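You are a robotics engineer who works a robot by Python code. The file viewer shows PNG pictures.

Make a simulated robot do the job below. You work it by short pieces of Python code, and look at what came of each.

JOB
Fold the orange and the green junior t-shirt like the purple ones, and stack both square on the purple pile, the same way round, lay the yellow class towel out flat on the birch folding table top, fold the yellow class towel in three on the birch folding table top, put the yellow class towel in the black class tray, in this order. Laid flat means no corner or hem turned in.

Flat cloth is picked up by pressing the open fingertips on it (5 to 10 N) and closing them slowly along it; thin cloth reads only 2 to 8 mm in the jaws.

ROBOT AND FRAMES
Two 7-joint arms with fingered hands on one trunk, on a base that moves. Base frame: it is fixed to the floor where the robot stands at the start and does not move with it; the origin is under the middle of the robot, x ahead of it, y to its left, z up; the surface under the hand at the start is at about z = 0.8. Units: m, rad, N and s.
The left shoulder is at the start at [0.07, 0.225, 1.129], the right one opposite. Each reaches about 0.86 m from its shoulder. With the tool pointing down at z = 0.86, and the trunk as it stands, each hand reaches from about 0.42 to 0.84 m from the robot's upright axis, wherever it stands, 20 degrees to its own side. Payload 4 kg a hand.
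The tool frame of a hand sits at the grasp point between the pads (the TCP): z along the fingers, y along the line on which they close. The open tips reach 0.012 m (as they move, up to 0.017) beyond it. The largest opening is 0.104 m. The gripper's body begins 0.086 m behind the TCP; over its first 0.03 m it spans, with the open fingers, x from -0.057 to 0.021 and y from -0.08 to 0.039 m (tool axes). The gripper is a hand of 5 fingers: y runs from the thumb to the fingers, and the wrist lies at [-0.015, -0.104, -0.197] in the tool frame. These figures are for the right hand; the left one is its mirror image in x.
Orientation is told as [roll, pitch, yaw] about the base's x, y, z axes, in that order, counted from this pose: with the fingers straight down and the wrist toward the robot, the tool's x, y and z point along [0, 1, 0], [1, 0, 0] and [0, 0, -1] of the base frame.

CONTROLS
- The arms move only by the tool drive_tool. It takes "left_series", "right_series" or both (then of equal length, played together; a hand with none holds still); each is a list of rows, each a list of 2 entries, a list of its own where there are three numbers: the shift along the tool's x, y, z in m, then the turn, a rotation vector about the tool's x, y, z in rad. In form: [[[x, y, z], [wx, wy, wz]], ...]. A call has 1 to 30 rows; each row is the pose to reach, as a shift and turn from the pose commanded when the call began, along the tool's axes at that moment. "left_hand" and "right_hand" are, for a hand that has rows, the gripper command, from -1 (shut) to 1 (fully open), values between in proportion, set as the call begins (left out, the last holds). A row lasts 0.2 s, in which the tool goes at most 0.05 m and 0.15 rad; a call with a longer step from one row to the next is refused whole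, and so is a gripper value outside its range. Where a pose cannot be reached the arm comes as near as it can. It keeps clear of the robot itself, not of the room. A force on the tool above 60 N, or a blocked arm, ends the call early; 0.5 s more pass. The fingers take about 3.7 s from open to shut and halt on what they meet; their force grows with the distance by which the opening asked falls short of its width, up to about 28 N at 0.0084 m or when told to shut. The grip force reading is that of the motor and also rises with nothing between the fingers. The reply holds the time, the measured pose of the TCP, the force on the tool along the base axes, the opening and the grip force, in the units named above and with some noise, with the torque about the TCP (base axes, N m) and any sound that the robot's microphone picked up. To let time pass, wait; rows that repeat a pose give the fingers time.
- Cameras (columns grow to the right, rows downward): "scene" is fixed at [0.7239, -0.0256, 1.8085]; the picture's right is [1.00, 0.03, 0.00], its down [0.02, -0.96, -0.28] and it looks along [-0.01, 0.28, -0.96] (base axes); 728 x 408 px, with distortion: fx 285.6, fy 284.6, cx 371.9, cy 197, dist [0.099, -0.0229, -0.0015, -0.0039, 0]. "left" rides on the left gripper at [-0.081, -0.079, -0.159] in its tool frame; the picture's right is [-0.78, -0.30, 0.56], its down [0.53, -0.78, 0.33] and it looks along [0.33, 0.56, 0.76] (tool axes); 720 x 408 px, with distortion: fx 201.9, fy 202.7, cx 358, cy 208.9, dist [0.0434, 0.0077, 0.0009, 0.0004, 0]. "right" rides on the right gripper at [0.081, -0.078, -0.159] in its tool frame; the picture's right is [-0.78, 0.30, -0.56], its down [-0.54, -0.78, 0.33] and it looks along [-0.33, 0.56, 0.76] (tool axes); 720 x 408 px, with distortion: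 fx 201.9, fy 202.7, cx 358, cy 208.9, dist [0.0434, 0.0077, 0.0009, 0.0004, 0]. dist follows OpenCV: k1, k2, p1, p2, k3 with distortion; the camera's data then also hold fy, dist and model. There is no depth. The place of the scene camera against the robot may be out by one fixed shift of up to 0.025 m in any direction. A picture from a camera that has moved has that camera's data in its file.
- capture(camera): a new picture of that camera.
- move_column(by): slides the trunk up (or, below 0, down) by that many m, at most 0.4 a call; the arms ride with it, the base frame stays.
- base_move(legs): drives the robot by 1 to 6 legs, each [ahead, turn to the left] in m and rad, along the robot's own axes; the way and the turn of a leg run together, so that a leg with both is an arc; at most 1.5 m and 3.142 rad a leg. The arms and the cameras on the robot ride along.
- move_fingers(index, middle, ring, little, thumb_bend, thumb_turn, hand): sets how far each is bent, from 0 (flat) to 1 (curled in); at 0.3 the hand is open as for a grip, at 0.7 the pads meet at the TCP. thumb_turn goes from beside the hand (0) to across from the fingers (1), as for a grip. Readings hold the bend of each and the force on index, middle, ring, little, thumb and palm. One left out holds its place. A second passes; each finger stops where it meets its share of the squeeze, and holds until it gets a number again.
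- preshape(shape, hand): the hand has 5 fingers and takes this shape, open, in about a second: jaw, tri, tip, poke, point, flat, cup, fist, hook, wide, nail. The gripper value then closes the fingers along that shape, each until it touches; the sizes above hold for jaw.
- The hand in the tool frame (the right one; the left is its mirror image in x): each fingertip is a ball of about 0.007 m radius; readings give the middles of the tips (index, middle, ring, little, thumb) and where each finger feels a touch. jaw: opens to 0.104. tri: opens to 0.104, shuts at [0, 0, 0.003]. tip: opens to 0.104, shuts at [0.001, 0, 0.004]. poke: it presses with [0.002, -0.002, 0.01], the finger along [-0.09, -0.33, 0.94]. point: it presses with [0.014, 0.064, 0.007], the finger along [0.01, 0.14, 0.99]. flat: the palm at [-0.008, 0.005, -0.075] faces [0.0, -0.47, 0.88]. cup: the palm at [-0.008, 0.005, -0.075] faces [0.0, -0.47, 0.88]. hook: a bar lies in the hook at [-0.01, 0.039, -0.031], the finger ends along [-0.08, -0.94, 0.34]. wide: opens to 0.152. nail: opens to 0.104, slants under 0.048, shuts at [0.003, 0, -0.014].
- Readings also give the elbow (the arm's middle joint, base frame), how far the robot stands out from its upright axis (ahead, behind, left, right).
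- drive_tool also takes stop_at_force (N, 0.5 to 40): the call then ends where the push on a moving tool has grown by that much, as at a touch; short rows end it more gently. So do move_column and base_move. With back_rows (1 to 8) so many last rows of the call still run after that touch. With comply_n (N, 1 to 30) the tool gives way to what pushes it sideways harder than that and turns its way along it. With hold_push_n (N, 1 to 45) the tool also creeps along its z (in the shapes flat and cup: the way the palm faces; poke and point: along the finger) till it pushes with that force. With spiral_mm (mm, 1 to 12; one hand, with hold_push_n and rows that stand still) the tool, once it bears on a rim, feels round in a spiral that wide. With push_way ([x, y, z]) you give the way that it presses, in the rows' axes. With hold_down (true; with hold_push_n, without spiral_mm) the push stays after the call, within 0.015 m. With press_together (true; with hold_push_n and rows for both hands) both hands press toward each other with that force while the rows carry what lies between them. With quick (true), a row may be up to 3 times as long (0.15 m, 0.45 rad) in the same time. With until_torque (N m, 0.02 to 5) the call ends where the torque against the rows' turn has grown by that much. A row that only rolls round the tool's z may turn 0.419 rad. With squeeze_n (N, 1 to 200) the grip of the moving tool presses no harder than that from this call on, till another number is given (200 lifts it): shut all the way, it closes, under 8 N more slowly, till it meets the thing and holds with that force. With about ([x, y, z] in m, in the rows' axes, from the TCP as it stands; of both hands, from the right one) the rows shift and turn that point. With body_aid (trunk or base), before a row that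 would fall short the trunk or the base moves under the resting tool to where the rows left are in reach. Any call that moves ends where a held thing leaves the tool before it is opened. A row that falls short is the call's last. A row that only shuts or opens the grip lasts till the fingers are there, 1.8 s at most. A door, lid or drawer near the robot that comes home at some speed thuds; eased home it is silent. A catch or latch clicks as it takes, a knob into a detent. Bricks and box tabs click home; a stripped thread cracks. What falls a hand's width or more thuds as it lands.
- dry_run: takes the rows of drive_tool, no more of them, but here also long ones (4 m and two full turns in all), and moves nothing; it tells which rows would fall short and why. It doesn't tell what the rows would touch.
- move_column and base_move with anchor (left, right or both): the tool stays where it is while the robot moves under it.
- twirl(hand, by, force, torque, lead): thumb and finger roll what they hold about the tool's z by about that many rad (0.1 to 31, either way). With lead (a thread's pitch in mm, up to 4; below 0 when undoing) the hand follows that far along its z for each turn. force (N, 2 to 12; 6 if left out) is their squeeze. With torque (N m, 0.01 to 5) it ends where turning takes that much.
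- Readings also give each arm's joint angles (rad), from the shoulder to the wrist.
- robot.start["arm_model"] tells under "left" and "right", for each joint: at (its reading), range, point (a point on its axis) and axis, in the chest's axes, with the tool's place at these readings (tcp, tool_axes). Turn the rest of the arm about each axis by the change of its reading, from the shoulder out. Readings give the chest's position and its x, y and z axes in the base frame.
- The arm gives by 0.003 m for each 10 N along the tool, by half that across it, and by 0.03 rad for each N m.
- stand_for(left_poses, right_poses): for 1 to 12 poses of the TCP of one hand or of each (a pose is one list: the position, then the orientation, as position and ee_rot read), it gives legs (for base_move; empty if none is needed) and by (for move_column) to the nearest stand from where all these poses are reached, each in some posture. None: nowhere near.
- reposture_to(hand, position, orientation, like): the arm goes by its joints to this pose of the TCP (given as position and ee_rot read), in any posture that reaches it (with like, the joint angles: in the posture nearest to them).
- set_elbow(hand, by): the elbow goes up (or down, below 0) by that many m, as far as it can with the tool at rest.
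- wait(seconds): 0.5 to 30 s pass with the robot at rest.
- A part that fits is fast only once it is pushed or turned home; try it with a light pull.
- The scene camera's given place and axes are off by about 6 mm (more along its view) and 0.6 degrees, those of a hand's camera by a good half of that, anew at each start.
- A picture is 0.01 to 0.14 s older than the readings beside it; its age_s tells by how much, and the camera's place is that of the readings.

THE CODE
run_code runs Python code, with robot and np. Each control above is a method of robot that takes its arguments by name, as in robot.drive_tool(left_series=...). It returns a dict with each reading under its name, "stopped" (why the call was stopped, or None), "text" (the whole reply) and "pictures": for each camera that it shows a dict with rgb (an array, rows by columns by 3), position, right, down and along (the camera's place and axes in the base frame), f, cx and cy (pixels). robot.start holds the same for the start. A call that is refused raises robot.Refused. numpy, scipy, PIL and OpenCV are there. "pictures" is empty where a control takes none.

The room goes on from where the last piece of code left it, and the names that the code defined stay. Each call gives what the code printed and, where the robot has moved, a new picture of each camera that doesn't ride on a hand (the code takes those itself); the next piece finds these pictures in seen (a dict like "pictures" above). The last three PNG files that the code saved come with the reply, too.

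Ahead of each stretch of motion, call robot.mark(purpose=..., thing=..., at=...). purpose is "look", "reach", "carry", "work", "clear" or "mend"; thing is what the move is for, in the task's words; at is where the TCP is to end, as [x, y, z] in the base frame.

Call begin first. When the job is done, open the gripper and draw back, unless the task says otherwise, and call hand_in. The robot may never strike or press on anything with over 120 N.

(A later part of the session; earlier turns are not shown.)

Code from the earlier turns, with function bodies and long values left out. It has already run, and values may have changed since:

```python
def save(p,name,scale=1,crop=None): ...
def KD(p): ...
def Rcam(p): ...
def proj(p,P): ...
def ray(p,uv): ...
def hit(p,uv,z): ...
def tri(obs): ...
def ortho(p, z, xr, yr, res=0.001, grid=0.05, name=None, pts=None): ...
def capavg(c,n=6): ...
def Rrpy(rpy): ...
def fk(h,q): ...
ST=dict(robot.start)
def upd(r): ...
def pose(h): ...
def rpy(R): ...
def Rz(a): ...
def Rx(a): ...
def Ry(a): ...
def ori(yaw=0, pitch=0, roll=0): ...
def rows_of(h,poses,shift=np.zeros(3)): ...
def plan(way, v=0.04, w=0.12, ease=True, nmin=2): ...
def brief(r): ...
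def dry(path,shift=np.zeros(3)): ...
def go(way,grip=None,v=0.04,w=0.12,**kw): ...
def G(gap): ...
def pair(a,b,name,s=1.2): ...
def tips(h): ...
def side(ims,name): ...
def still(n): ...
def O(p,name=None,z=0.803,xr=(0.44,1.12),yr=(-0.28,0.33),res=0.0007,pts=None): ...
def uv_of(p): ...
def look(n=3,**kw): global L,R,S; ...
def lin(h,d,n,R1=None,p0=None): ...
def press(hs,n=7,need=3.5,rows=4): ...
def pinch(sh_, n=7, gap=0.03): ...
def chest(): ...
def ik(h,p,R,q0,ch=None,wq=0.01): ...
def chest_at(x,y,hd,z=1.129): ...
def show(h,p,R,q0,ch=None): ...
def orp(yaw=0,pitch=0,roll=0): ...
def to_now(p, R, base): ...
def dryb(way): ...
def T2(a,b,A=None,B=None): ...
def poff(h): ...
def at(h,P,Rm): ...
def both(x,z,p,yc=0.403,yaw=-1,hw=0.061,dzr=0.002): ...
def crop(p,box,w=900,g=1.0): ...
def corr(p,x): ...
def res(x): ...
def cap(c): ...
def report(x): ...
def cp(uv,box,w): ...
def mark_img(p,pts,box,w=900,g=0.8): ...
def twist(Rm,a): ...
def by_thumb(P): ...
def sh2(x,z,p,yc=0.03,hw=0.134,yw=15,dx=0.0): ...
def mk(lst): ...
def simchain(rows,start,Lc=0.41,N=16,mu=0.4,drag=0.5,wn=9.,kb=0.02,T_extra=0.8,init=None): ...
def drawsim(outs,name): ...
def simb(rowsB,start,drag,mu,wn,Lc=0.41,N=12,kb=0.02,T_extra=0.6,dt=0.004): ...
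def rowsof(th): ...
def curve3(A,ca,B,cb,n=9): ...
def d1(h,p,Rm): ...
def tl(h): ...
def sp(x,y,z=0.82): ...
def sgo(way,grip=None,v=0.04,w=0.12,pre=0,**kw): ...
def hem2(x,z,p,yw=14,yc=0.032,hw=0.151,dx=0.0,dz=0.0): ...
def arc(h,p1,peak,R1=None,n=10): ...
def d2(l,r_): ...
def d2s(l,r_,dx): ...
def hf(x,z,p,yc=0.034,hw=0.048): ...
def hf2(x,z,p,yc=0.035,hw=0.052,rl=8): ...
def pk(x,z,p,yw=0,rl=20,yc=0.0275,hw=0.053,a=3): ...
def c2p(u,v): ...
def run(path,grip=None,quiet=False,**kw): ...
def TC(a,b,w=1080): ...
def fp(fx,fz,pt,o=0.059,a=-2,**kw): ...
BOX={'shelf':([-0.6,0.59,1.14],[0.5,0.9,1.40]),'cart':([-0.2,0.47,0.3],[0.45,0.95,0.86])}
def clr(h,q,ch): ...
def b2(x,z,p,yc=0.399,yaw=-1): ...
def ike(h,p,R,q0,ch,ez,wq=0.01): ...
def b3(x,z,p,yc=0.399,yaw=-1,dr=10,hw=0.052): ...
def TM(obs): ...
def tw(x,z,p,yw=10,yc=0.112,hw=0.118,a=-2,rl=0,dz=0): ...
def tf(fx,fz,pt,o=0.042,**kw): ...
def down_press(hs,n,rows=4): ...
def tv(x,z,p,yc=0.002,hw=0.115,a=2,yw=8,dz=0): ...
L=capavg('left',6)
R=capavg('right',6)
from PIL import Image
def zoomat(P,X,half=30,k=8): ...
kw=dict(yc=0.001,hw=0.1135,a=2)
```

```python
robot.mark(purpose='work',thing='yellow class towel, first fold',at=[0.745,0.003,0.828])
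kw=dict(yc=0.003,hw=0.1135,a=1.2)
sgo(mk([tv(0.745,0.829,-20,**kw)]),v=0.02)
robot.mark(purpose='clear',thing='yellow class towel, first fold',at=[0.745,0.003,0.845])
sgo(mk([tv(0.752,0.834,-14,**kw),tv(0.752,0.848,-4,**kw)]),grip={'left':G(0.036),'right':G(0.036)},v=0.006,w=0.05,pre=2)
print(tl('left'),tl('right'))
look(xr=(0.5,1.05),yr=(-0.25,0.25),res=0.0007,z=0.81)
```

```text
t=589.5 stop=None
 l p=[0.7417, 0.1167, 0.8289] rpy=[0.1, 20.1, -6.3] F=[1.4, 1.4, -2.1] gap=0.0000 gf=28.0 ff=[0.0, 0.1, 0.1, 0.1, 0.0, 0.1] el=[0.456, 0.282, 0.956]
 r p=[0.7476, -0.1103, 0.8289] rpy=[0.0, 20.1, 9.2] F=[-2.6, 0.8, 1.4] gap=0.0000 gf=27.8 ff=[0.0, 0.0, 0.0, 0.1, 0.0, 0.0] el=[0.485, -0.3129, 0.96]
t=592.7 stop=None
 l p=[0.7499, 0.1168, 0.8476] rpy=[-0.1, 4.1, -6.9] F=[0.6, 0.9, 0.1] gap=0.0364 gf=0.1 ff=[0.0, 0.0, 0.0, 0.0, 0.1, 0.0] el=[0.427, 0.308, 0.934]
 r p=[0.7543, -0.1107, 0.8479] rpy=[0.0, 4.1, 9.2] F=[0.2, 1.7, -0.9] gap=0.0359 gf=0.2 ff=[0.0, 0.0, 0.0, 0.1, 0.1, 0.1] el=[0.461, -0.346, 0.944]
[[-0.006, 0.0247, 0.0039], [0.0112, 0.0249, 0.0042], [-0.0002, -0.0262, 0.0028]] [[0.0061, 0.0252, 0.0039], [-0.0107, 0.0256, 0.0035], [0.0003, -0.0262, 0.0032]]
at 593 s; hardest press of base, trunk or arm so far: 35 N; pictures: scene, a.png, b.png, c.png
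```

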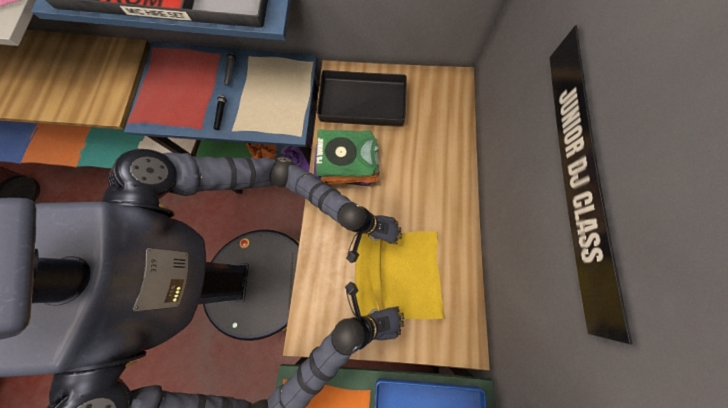

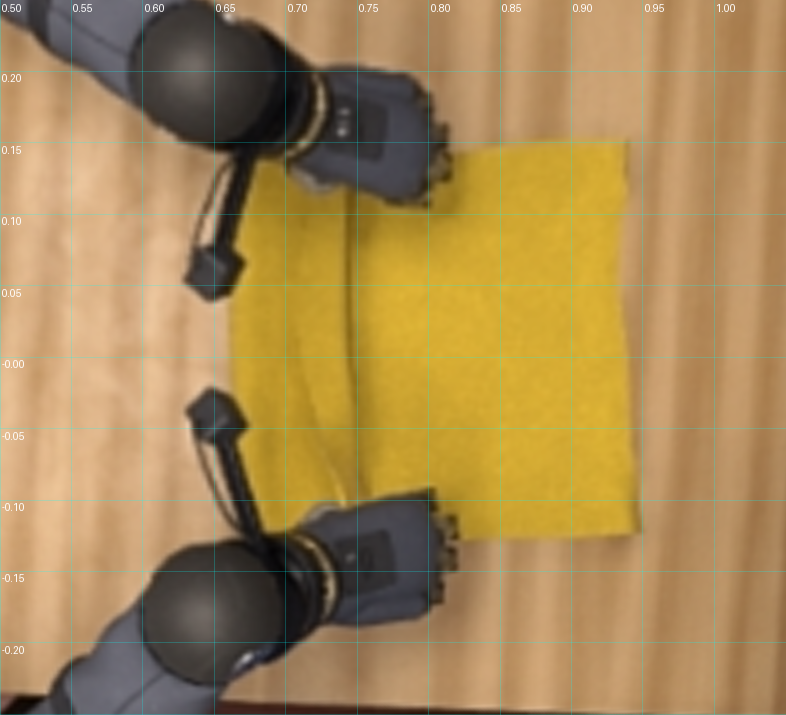

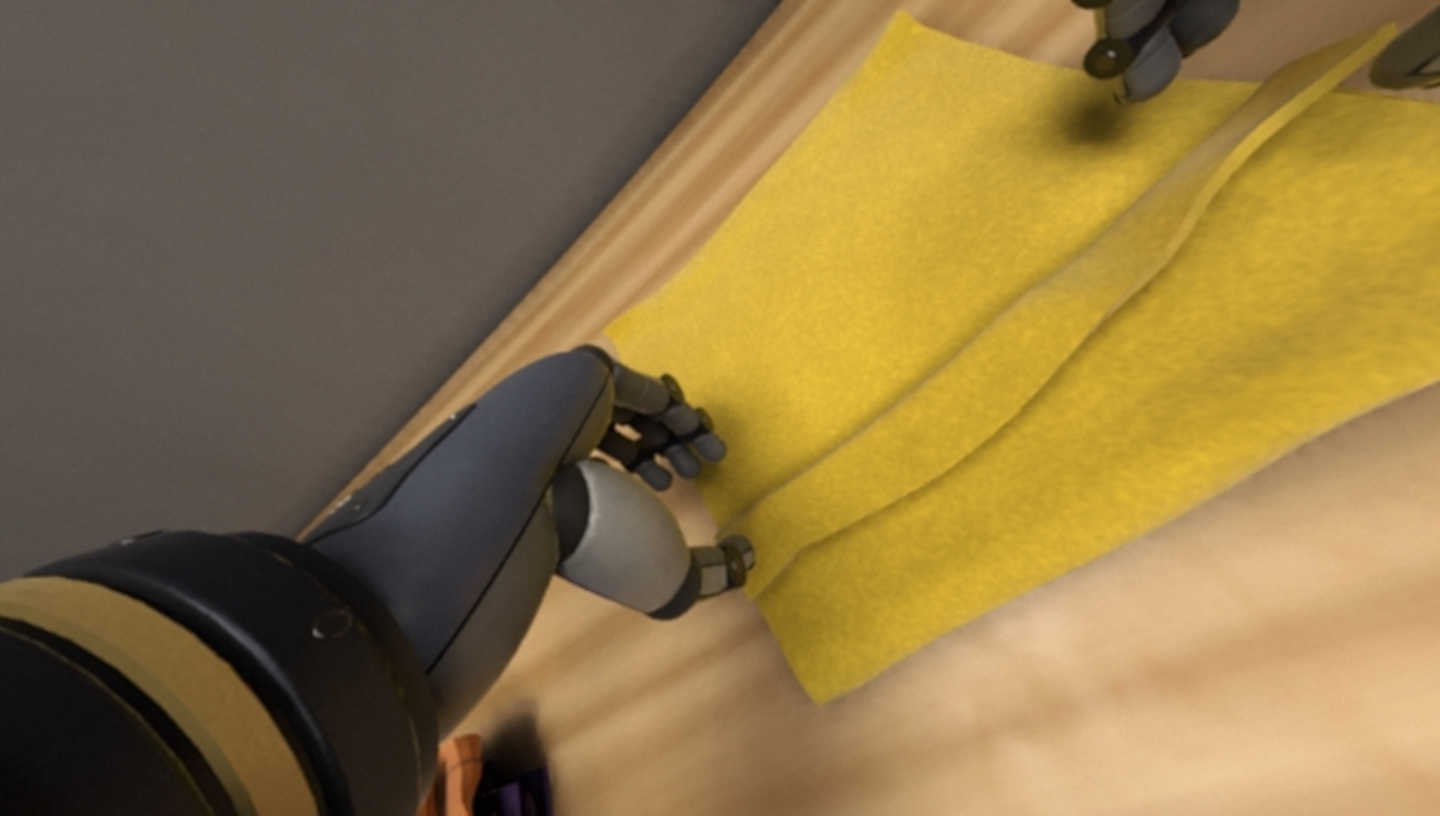

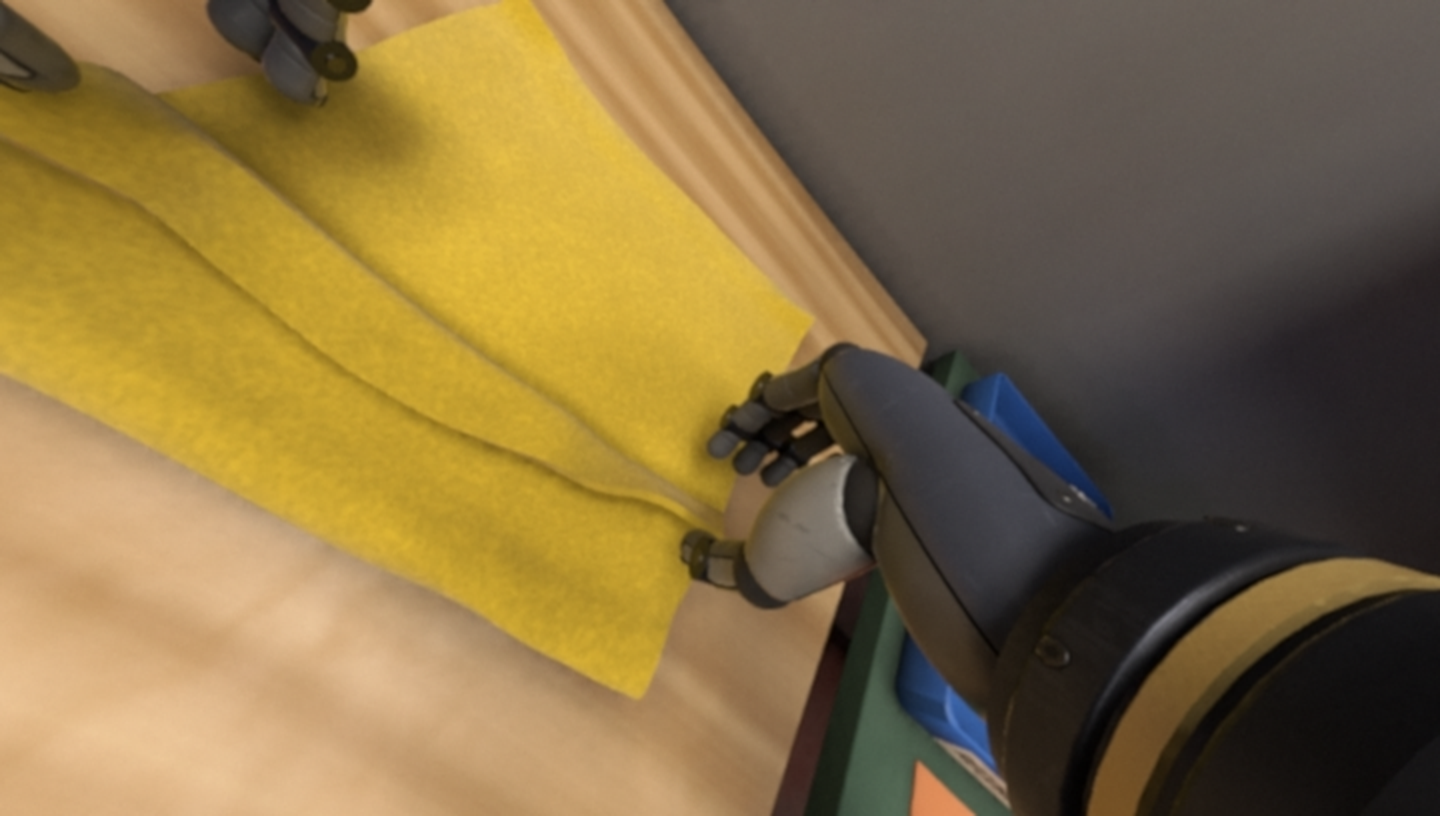

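```python
S=capavg('scene',8)
im=O(S,None,z=0.82,xr=(0.62,0.82),yr=(-0.16,0.17),res=0.0003)
def enh(P,z,xr,yr,res,name,lo=120,hi=230):
    xs=np.arange(xr[0],xr[1],res);ys=np.arange(yr[1],yr[0],-res)
    X,Y=np.meshgrid(xs,ys);uv=proj(P,np.c_[X.ravel(),Y.ravel(),np.full(X.size,z)]).astype(np.float32)
    import cv2
    im=cv2.remap(P['rgb'].astype(np.float32),uv[:,0].reshape(X.shape),uv[:,1].reshape(X.shape),cv2.INTER_CUBIC)
    g=np.clip((im[...,0]-lo)/(hi-lo),0,1)*255
    I=Image.fromarray(np.dstack([g,g,np.clip(g*0.3+im[...,2]*0.9,0,255)]).astype(np.uint8))
    from PIL import ImageDraw
    d=ImageDraw.Draw(I)
    for x in np.arange(np.ceil(xr[0]*50)/50,xr[1],0.02): u=(x-xr[0])/res;d.line([u,0,u,12],fill='red');d.text((u+2,12),'%.2f'%x,fill='red')
    for y in np.arange(np.ceil(yr[0]*20)/20,yr[1],0.05): v=(yr[1]-y)/res;d.line([0,v,12,v],fill='red');d.text((14,v-5),'%.2f'%y,fill='red')
    if name: I.save(name)
    return I
enh(S,0.82,(0.62,0.82),(-0.16,0.17),0.0004,'a.png')
def rays_xz(P,pts,zs=(0.815,0.825,0.835)):
    for uv in pts: print(uv,[np.round(hit(P,np.array(uv)/2,z)[0,:2],3).tolist() for z in zs])
print('L edge');rays_xz(L,[(755,598),(800,551),(920,490),(1020,413),(1165,262),(1225,180),(1330,90),(1397,30)])
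print('R edge');rays_xz(R,[(0,133),(140,203),(350,372),(530,458),(650,503),(700,527)])
print('L ridge');rays_xz(L,[(720,533),(850,440),(1050,275),(1270,75)])
print('R ridge');rays_xz(R,[(110,68),(300,215),(540,395),(722,512)])
print('crease');rays_xz(L,[(818,705),(1130,545),(1439,383)]);rays_xz(R,[(642,699),(320,540),(1,375)])
for h in ['left','right']: print(h,np.round(tips(h),4).tolist())
print(L['position'],R['position'])
```

```text
L edge
(755, 598) [[0.711, 0.137], [0.709, 0.132], [0.707, 0.128]]
(800, 551) [[0.717, 0.105], [0.715, 0.102], [0.713, 0.099]]
(920, 490) [[0.71, 0.045], [0.708, 0.045], [0.706, 0.045]]
(1020, 413) [[0.713, -0.003], [0.712, -0.0], [0.71, 0.002]]
(1165, 262) [[0.73, -0.07], [0.727, -0.064], [0.725, -0.058]]
(1225, 180) [[0.742, -0.099], [0.739, -0.092], [0.736, -0.084]]
(1330, 90) [[0.747, -0.13], [0.743, -0.121], [0.74, -0.112]]
(1397, 30) [[0.751, -0.147], [0.747, -0.137], [0.743, -0.128]]
R edge
(0, 133) [[0.712, 0.131], [0.71, 0.122], [0.708, 0.114]]
(140, 203) [[0.717, 0.106], [0.715, 0.099], [0.713, 0.091]]
(350, 372) [[0.71, 0.034], [0.708, 0.03], [0.706, 0.026]]
(530, 458) [[0.723, -0.036], [0.721, -0.036], [0.718, -0.036]]
(650, 503) [[0.741, -0.094], [0.738, -0.091], [0.735, -0.089]]
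(700, 527) [[0.749, -0.125], [0.745, -0.121], [0.741, -0.116]]
L ridge
(720, 533) [[0.748, 0.139], [0.744, 0.134], [0.74, 0.129]]
(850, 440) [[0.746, 0.054], [0.742, 0.054], [0.738, 0.053]]
(1050, 275) [[0.752, -0.049], [0.748, -0.044], [0.744, -0.039]]
(1270, 75) [[0.764, -0.131], [0.759, -0.122], [0.755, -0.113]]
R ridge
(110, 68) [[0.747, 0.144], [0.743, 0.135], [0.739, 0.125]]
(300, 215) [[0.746, 0.088], [0.742, 0.081], [0.739, 0.075]]
(540, 395) [[0.749, -0.019], [0.745, -0.02], [0.742, -0.021]]
(722, 512) [[0.764, -0.133], [0.759, -0.128], [0.755, -0.123]]
crease
(818, 705) [[0.664, 0.133], [0.664, 0.128], [0.665, 0.124]]
(1130, 545) [[0.662, 0.007], [0.663, 0.009], [0.664, 0.011]]
(1439, 383) [[0.666, -0.069], [0.667, -0.063], [0.667, -0.057]]
(642, 699) [[0.672, -0.141], [0.672, -0.136], [0.672, -0.131]]
(320, 540) [[0.662, -0.005], [0.663, -0.006], [0.663, -0.008]]
(1, 375) [[0.662, 0.075], [0.663, 0.07], [0.663, 0.064]]
left [[0.7734, 0.1079, 0.8419], [0.7756, 0.125, 0.8416], [0.779, 0.1409, 0.8457], [0.7833, 0.1555, 0.8571], [0.7237, 0.1197, 0.8467]]
right [[0.7779, -0.1007, 0.8422], [0.781, -0.1172, 0.8426], [0.7832, -0.1333, 0.8457], [0.7888, -0.149, 0.8578], [0.7282, -0.1146, 0.8466]]
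[0.67656247 0.0440098  1.00999635] [ 0.67466111 -0.03795422  1.01274223]
at 593 s; hardest press of base, trunk or arm so far: 35 N; pictures: a.png
```

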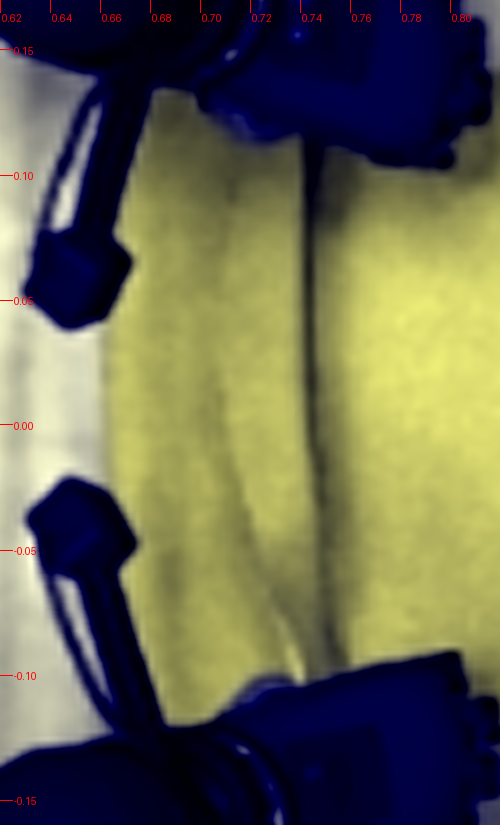

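```python
def curve_tri(Pa,pa,Pb,curve):
    c=np.array(curve,float)/2;t=np.linspace(0,len(c)-1,400)
    cc=np.c_[np.interp(t,np.arange(len(c)),c[:,0]),np.interp(t,np.arange(len(c)),c[:,1])]
    zs=np.arange(0.79,0.86,0.0002)
    for uv in pa:
        X=np.array([hit(Pa,np.array(uv)/2,z)[0] for z in zs]);q=proj(Pb,X)
        d=np.linalg.norm(q[:,None]-cc[None],axis=2).min(1);i=d.argmin();print(uv,np.round(X[i],4),round(d[i],2))
W=Image.new('RGB',(1400,1000))
W.paste(crop(L,(580,0,720,100),700),(0,0));W.paste(crop(R,(300,230,440,380),466),(700,0))
W.paste(crop(R,(0,0,140,100),700),(0,500));W.paste(crop(L,(320,230,460,380),466),(700,500));W.save('a.png')
curve_tri(L,[(1439,101),(1400,96),(1350,92)],R,[(642,699),(660,665),(675,620),(690,585),(705,550),(722,515)])
curve_tri(L,[(1250,83),(1190,80)],R,[(722,515),(725,505),(735,480),(745,455)])
curve_tri(L,[(910,14),(1000,48)],R,[(790,365),(812,320),(820,305)])
```

```text
(1439, 101) [ 0.7289 -0.1414  0.8034] 0.1
(1400, 96) [ 0.7361 -0.1399  0.805 ] 0.1
(1350, 92) [ 0.7463 -0.1392  0.8048] 0.06
(1250, 83) [ 0.7713 -0.1381  0.8034] 0.02
(1190, 80) [ 0.7889 -0.1365  0.802 ] 0.04
(910, 14) [ 0.9308 -0.1216  0.816 ] 0.05
(1000, 48) [ 0.863  -0.1198  0.8148] 11.86
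at 593 s; hardest press of base, trunk or arm so far: 35 N; pictures: a.png
```

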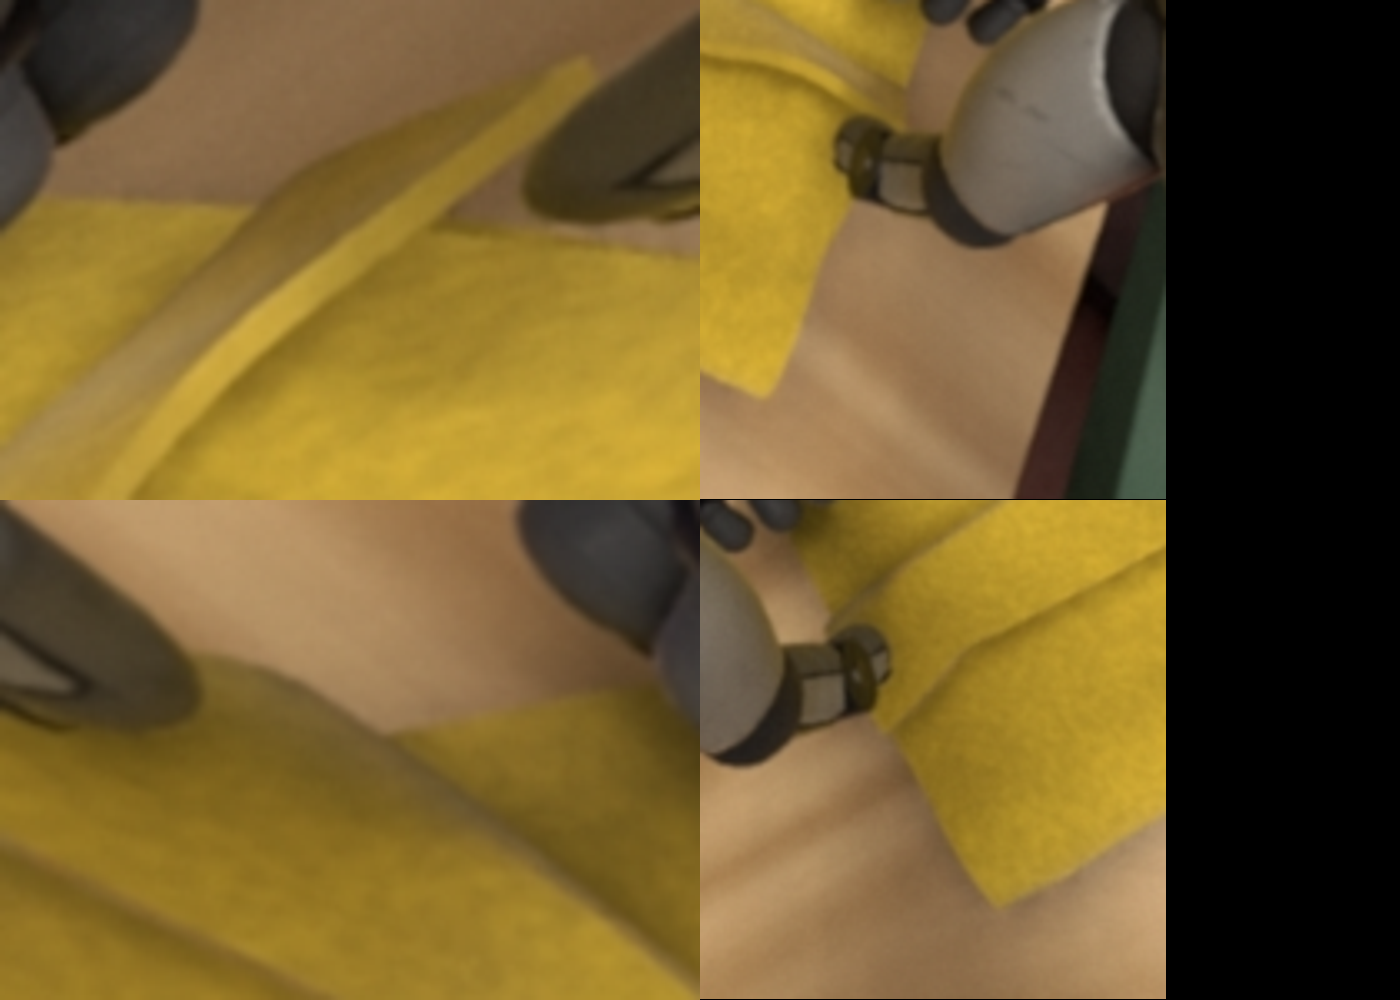

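```python
TH=np.array([0,-0.0262,0.003])
def th(x,y,z,yaw,p=25):
    Rm=ori(yaw,p,0);return (np.array([x,y,z])-Rm@TH,Rm)
robot.mark(purpose='work',thing='yellow class towel, turned-back hem of the first fold',at=[0.78,0.03,0.83])
way={'left':[th(0.703,0.108,0.84,-12,16),th(0.695,0.102,0.823,-16),th(0.712,0.101,0.8185,-17),th(0.735,0.10,0.8185,-18),th(0.757,0.098,0.8185,-18)],
     'right':[th(0.722,-0.112,0.84,13,16),th(0.722,-0.108,0.821,17),th(0.742,-0.098,0.819,18),th(0.756,-0.075,0.819,18),th(0.762,-0.045,0.819,18)]}
sgo(way,v=0.011,w=0.08)
for h in ['left','right']: print(h,np.round(tips(h),4).tolist())
look(xr=(0.5,1.05),yr=(-0.25,0.25),res=0.0007,z=0.81)
```

```text
t=596.3 stop=None
 l p=[0.7786, 0.0903, 0.8327] rpy=[0.4, -25.1, -18.0] F=[-0.1, 0.5, 1.8] gap=0.0364 gf=0.0 ff=[0.0, 0.0, 0.0, 0.0, 0.0, 0.0] el=[0.369, 0.339, 0.9]
 r p=[0.7836, -0.0383, 0.8322] rpy=[-0.2, -25.1, 18.0] F=[-0.6, -0.1, 2.5] gap=0.0359 gf=0.1 ff=[0.0, 0.0, 0.1, 0.0, 0.0, 0.0] el=[0.419, -0.335, 0.899]
left [[0.7996, 0.0772, 0.8396], [0.8052, 0.0935, 0.8395], [0.8095, 0.1091, 0.8439], [0.8108, 0.1243, 0.8553], [0.7571, 0.0971, 0.8191]]
right [[0.805, -0.025, 0.8393], [0.8104, -0.0409, 0.8399], [0.8136, -0.0569, 0.8425], [0.8154, -0.0734, 0.8546], [0.7622, -0.0449, 0.8182]]
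at 596 s; hardest press of base, trunk or arm so far: 35 N; pictures: scene, a.png, b.png, c.png
```

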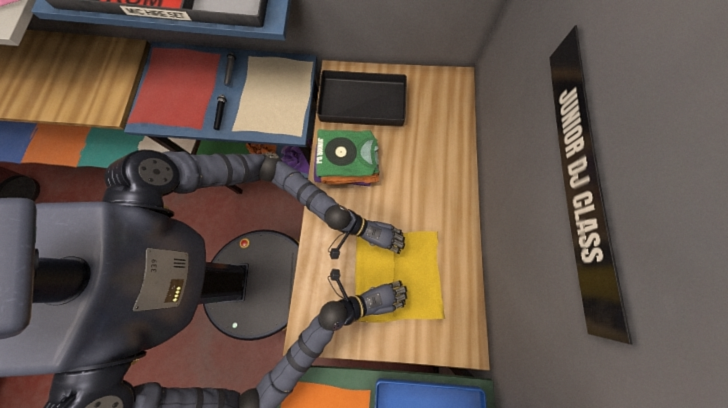

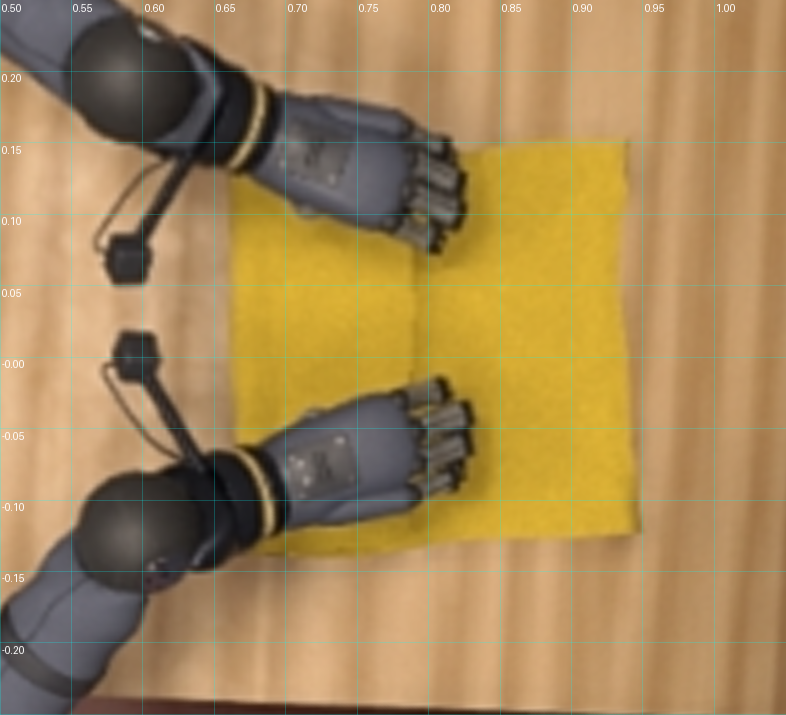

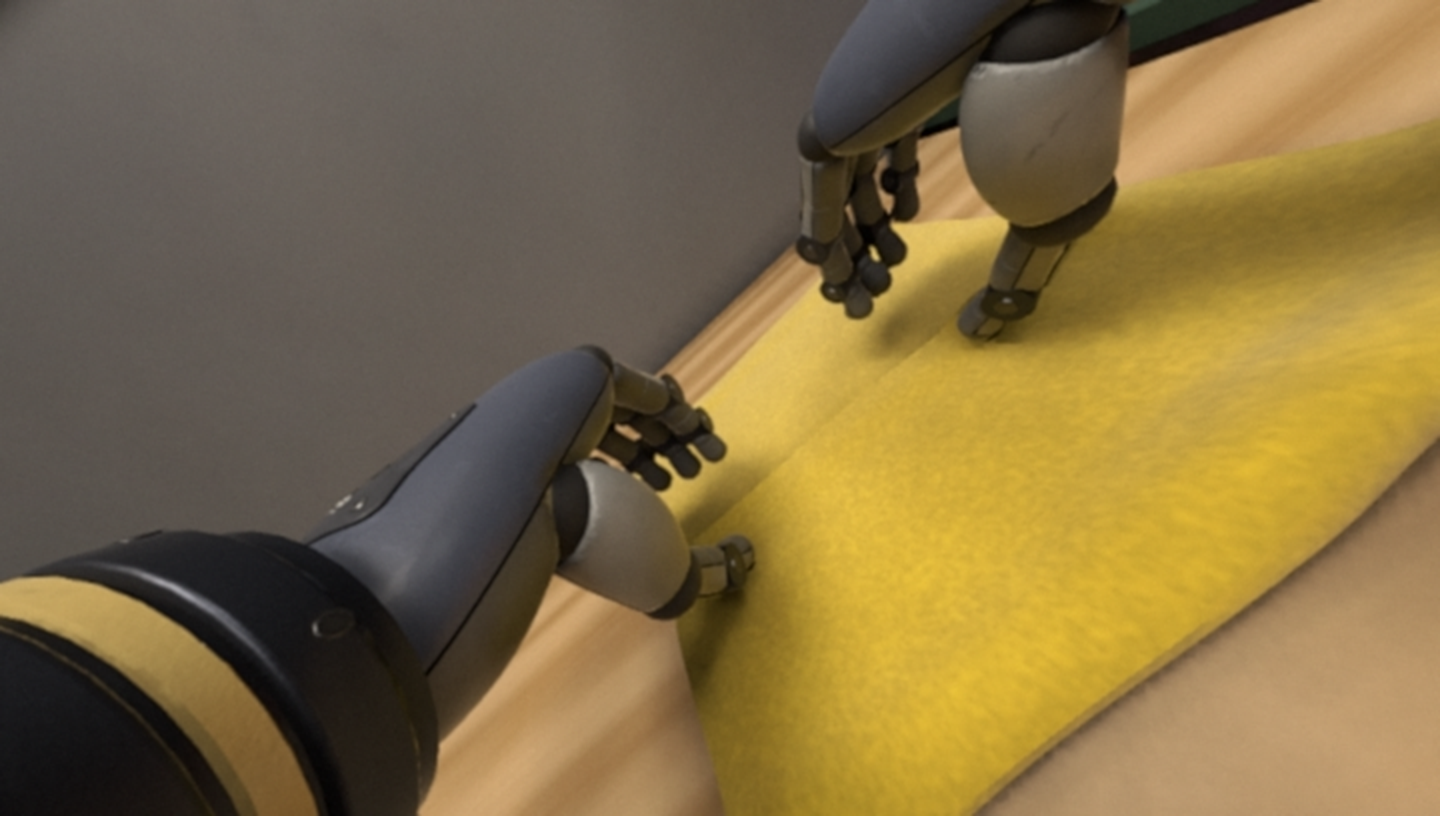

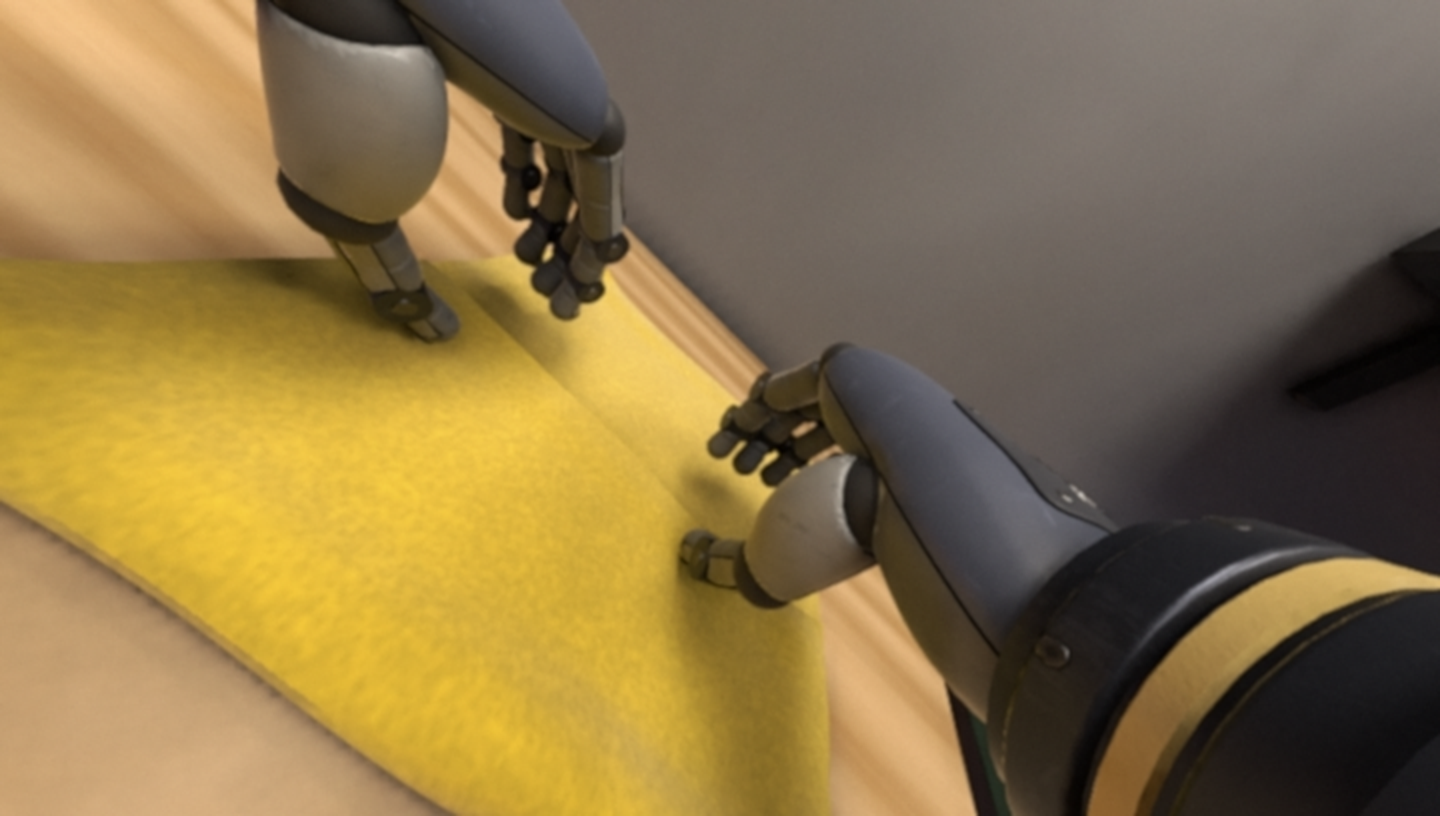

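```python
print(BOX)
kw=dict(yc=0.014,hw=0.108,a=1)
for x,p in [(0.94,0),(0.94,4),(0.93,4)]:
    path=plan(mk([tv(0.86,0.865,12,**kw),tv(x,0.85,p,**kw),tv(x,0.812,p,**kw)]))
    print(x,p,dry(path));print('  shifted',dry(path,np.array([-0.05,0,0])))
print({k:ST[k] for k in ST if 'base' in k or 'chest' in k or 'stand' in k})
```

```text
{'shelf': ([-1.0, 0.59, 1.13], [0.5, 0.9, 1.4]), 'cart': ([-1.0, 0.46, 0.3], [0.47, 0.95, 0.85])}
0.94 0 left hand would fall short: row 6, 7, 8 (row 6: the arm is stretched; short by 0.005 m and 0.017 rad; the last pose is in reach with the trunk moved by -0.1 m; with body_aid the robot looks for a place from which the rows are in reach)
right hand would fall short: row 8 (row 8: the arm is stretched; short by 0.012 m and 0.0 rad; the last pose is in reach with the trunk moved by -0.05 m; with body_aid the robot looks for a place from which the rows are in reach)
left fingertips at the last pose, as now bent (base frame): [[0.962, 0.113, 0.807], [0.964, 0.129, 0.807], [0.967, 0.145, 0.811], [0.971, 0.16, 0.823], [0.912, 0.125, 0.808]]
right fingertips at the last pose, as now bent (base frame): [[0.965, -0.085, 0.809], [0.968, -0.101, 0.809], [0.971, -0.117, 0.813], [0.975, -0.133, 0.825], [0.916, -0.098, 0.81]]
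  shifted every row is in reach
left fingertips at the last pose, as now bent (base frame): [[0.912, 0.113, 0.807], [0.914, 0.13, 0.807], [0.917, 0.146, 0.811], [0.921, 0.16, 0.823], [0.862, 0.125, 0.808]]
right fingertips at the last pose, as now bent (base frame): [[0.915, -0.085, 0.809], [0.918, -0.101, 0.809], [0.921, -0.117, 0.813], [0.925, -0.133, 0.825], [0.866, -0.098, 0.81]]
0.94 4 left hand would fall short: row 8 (row 8: the arm is stretched; short by 0.008 m and 0.0 rad; the last pose is in reach with the trunk moved by -0.05 m; with body_aid the robot looks for a place from which the rows are in reach)
left fingertips at the last pose, as now bent (base frame): [[0.962, 0.113, 0.809], [0.965, 0.129, 0.809], [0.967, 0.145, 0.813], [0.97, 0.16, 0.825], [0.913, 0.125, 0.807]]
right fingertips at the last pose, as now bent (base frame): [[0.966, -0.085, 0.81], [0.968, -0.101, 0.81], [0.97, -0.117, 0.814], [0.974, -0.133, 0.826], [0.916, -0.098, 0.808]]
  shifted every row is in reach
left fingertips at the last pose, as now bent (base frame): [[0.912, 0.113, 0.809], [0.914, 0.13, 0.809], [0.917, 0.146, 0.813], [0.92, 0.16, 0.825], [0.863, 0.125, 0.807]]
right fingertips at the last pose, as now bent (base frame): [[0.916, -0.085, 0.81], [0.918, -0.101, 0.81], [0.92, -0.117, 0.814], [0.924, -0.133, 0.827], [0.866, -0.098, 0.808]]
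0.93 4 every row is in reach
left fingertips at the last pose, as now bent (base frame): [[0.952, 0.113, 0.809], [0.954, 0.13, 0.809], [0.957, 0.145, 0.813], [0.96, 0.16, 0.825], [0.902, 0.125, 0.807]]
right fingertips at the last pose, as now bent (base frame): [[0.956, -0.085, 0.811], [0.958, -0.101, 0.81], [0.96, -0.117, 0.814], [0.964, -0.133, 0.827], [0.906, -0.098, 0.808]]
  shifted every row is in reach
left fingertips at the last pose, as now bent (base frame): [[0.902, 0.113, 0.809], [0.905, 0.13, 0.809], [0.907, 0.146, 0.813], [0.91, 0.16, 0.825], [0.853, 0.125, 0.807]]
right fingertips at the last pose, as now bent (base frame): [[0.906, -0.085, 0.81], [0.908, -0.101, 0.81], [0.91, -0.117, 0.814], [0.914, -0.133, 0.826], [0.856, -0.098, 0.808]]
{'stands out': [0.69, 0.27, 0.43, 0.4], 'chest position': [0.1409, -0.0237, 1.1492], 'chest axes': [[0.9986, 0.0532, -0.0003], [-0.0532, 0.9986, -0.0001], [0.0003, 0.0001, 1.0]], 'hardest press of base, trunk or arm so far': '35 N'}
at 596 s; hardest press of base, trunk or arm so far: 35 N; pictures: scene
```

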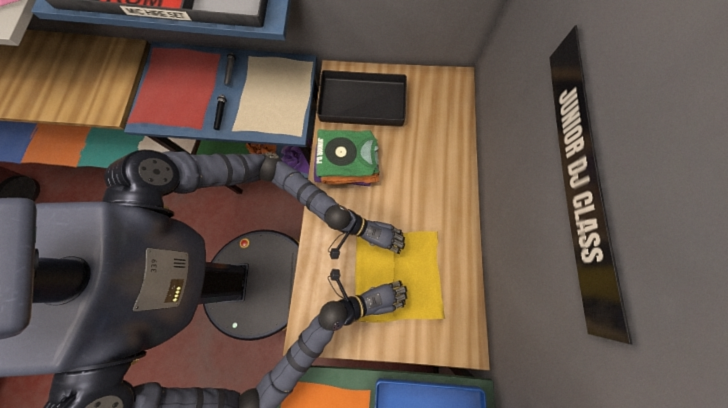

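```python
robot.mark(purpose='reach',thing='yellow class towel, far corners',at=[0.93,0.014,0.855])
kw=dict(yc=0.012,hw=0.108,a=1)
sgo({'left':[(pose('left')[0]+[0.012,0.003,0.016],ori(-16,22,0)),tv(0.868,0.855,3,**kw)[0]],'right':[(pose('right')[0]+[0.012,-0.006,0.016],ori(16,22,0)),tv(0.868,0.855,3,**kw)[1]]},v=0.03)
r=upd(robot.base_move(legs=[[0.06,0]]));brief(r);print(ST['robot x, y, heading'],ST['chest position'])
for h in ['left','right']: print(h,np.round(tips(h),4).tolist())
look(xr=(0.5,1.05),yr=(-0.25,0.25),res=0.0007,z=0.81)
```

```text
t=598.0 stop=None
 l p=[0.8663, 0.1193, 0.8548] rpy=[-0.4, -2.8, -7.6] F=[-0.2, 0.3, 0.3] gap=0.0364 gf=0.0 ff=[0.0, 0.0, 0.1, 0.0, 0.0, 0.0] el=[0.477, 0.273, 0.985]
 r p=[0.87, -0.096, 0.8562] rpy=[0.1, -3.0, 9.1] F=[-0.6, 0.2, 1.1] gap=0.0359 gf=0.1 ff=[0.1, 0.0, 0.1, 0.1, 0.0, 0.0] el=[0.503, -0.291, 0.98]
t=599.5 stop=None
 l p=[0.9272, 0.1226, 0.8533] rpy=[-0.3, -2.8, -7.6] F=[1.4, 1.1, 0.4] gap=0.0364 gf=0.0 ff=[0.0, 0.0, 0.1, 0.1, 0.0, 0.1] el=[0.537, 0.277, 0.985]
 r p=[0.9308, -0.0932, 0.8545] rpy=[0.0, -2.9, 9.0] F=[0.2, 0.1, 0.4] gap=0.0359 gf=0.0 ff=[0.0, 0.0, 0.0, 0.1, 0.1, 0.0] el=[0.562, -0.288, 0.98]
[0.2005, -0.0184, 0.048] [0.2015, -0.0206, 1.1492]
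left [[0.951, 0.1133, 0.8506], [0.9535, 0.1304, 0.8503], [0.9567, 0.1463, 0.8544], [0.9598, 0.1611, 0.866], [0.9014, 0.1258, 0.8492]]
right [[0.9549, -0.0832, 0.8519], [0.9579, -0.0997, 0.8523], [0.9597, -0.1159, 0.8554], [0.9637, -0.1318, 0.8678], [0.9051, -0.097, 0.85]]
at 600 s; hardest press of base, trunk or arm so far: 35 N; pictures: scene, a.png, b.png, c.png
```

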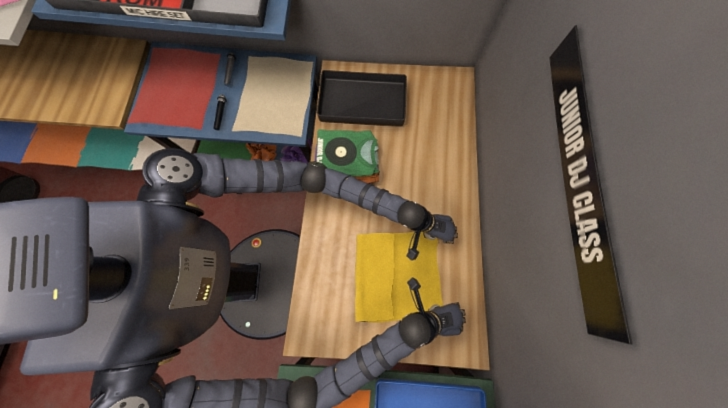

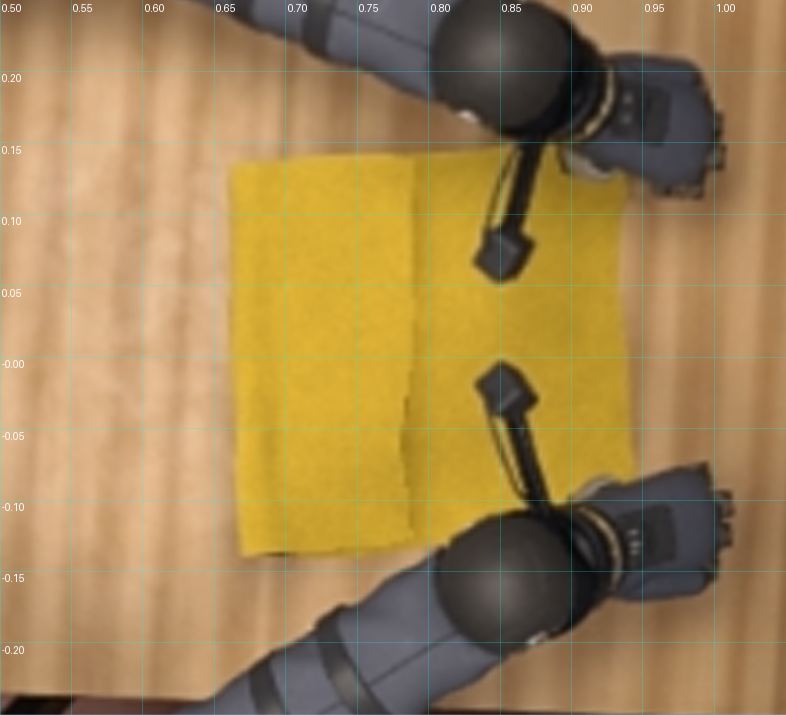

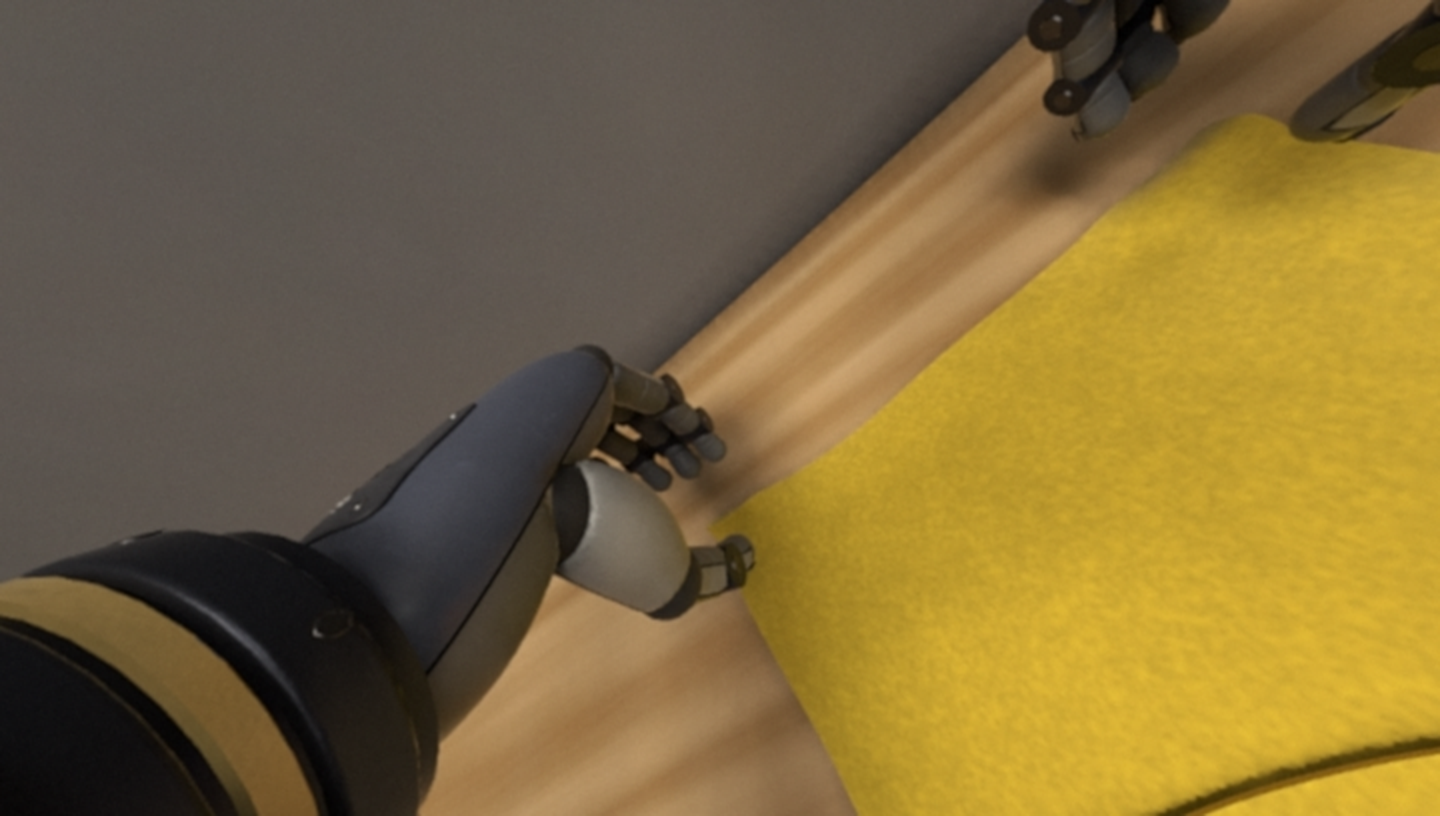

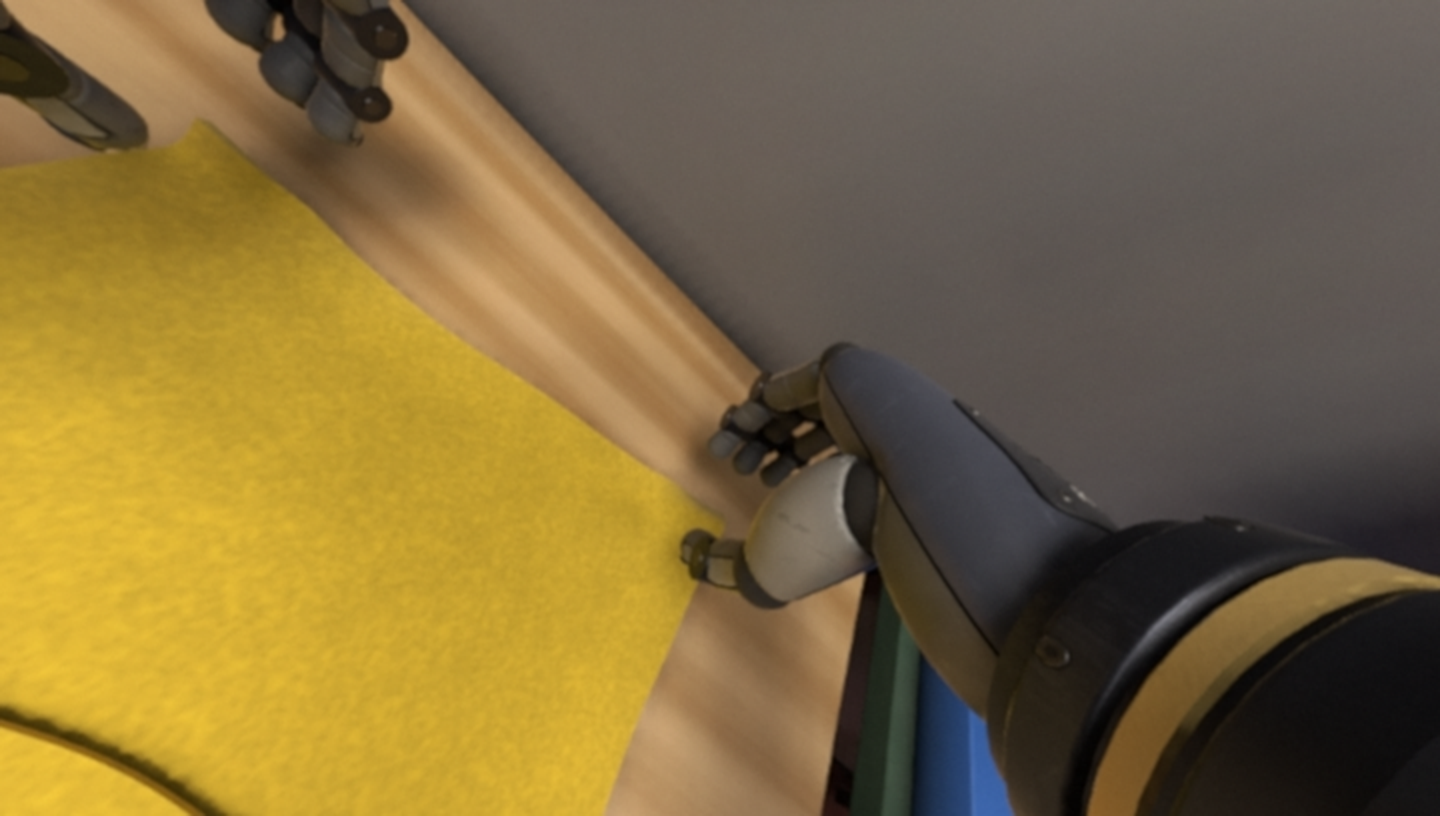

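```python
W=Image.new('RGB',(1400,1000))
W.paste(crop(L,(560,20,700,120),700),(0,0));W.paste(crop(R,(300,210,440,310),700),(700,0))
W.paste(crop(R,(30,20,170,120),700),(0,500));W.paste(crop(L,(310,210,450,310),700),(700,500));W.save('a.png')
TM([(L,(708,525)),(R,(200,119))]);TM([(R,(724,525)),(L,(1250,114))]);TM([(R,(724,525)),(L,(1222,122))])
print('L');rays_xz(L,[(708,525),(750,497),(800,470),(860,428),(950,350),(1050,260),(1120,200),(1200,135),(1250,114),(1300,130),(1400,148),(745,590),(800,700),(855,810)],zs=(0.804,0.81,0.816))
print('R');rays_xz(R,[(200,119),(260,170),(310,205),(360,258),(450,330),(560,402),(650,467),(700,505),(724,525),(695,590),(650,695),(607,810)],zs=(0.804,0.81,0.816))
```

```text
[0.9353 0.1476 0.8221] [[0.4, 0.6], [0.9, -0.7]]
[ 0.9384 -0.1203  0.8202] [[-0.5, 0.6], [-1.0, -0.7]]
[ 0.948  -0.1274  0.8071] [[0.5, -0.7], [1.2, 0.8]]
L
(708, 525) [[0.946, 0.157], [0.943, 0.154], [0.94, 0.151]]
(750, 497) [[0.944, 0.125], [0.94, 0.123], [0.937, 0.121]]
(800, 470) [[0.938, 0.091], [0.935, 0.09], [0.932, 0.089]]
(860, 428) [[0.936, 0.052], [0.933, 0.052], [0.93, 0.052]]
(950, 350) [[0.941, -0.005], [0.938, -0.003], [0.935, -0.001]]
(1050, 260) [[0.947, -0.06], [0.944, -0.057], [0.941, -0.054]]
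(1120, 200) [[0.95, -0.093], [0.947, -0.089], [0.943, -0.085]]
(1200, 135) [[0.952, -0.125], [0.949, -0.119], [0.945, -0.114]]
(1250, 114) [[0.946, -0.135], [0.943, -0.129], [0.94, -0.124]]
(1300, 130) [[0.929, -0.131], [0.926, -0.126], [0.923, -0.12]]
(1400, 148) [[0.905, -0.129], [0.902, -0.124], [0.9, -0.118]]
(745, 590) [[0.902, 0.152], [0.9, 0.149], [0.898, 0.146]]
(800, 700) [[0.85, 0.149], [0.85, 0.146], [0.849, 0.143]]
(855, 810) [[0.814, 0.147], [0.815, 0.144], [0.816, 0.141]]
R
(200, 119) [[0.944, 0.164], [0.941, 0.158], [0.938, 0.153]]
(260, 170) [[0.942, 0.141], [0.939, 0.136], [0.936, 0.131]]
(310, 205) [[0.944, 0.123], [0.94, 0.119], [0.937, 0.115]]
(360, 258) [[0.938, 0.096], [0.935, 0.093], [0.932, 0.089]]
(450, 330) [[0.937, 0.051], [0.934, 0.049], [0.931, 0.047]]
(560, 402) [[0.944, -0.008], [0.94, -0.009], [0.937, -0.009]]
(650, 467) [[0.947, -0.07], [0.944, -0.068], [0.94, -0.067]]
(700, 505) [[0.949, -0.108], [0.945, -0.106], [0.942, -0.104]]
(724, 525) [[0.949, -0.129], [0.945, -0.126], [0.942, -0.123]]
(695, 590) [[0.906, -0.129], [0.904, -0.126], [0.902, -0.123]]
(650, 695) [[0.856, -0.129], [0.855, -0.126], [0.854, -0.123]]
(607, 810) [[0.818, -0.132], [0.818, -0.129], [0.819, -0.126]]
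at 600 s; hardest press of base, trunk or arm so far: 35 N; pictures: a.png
```

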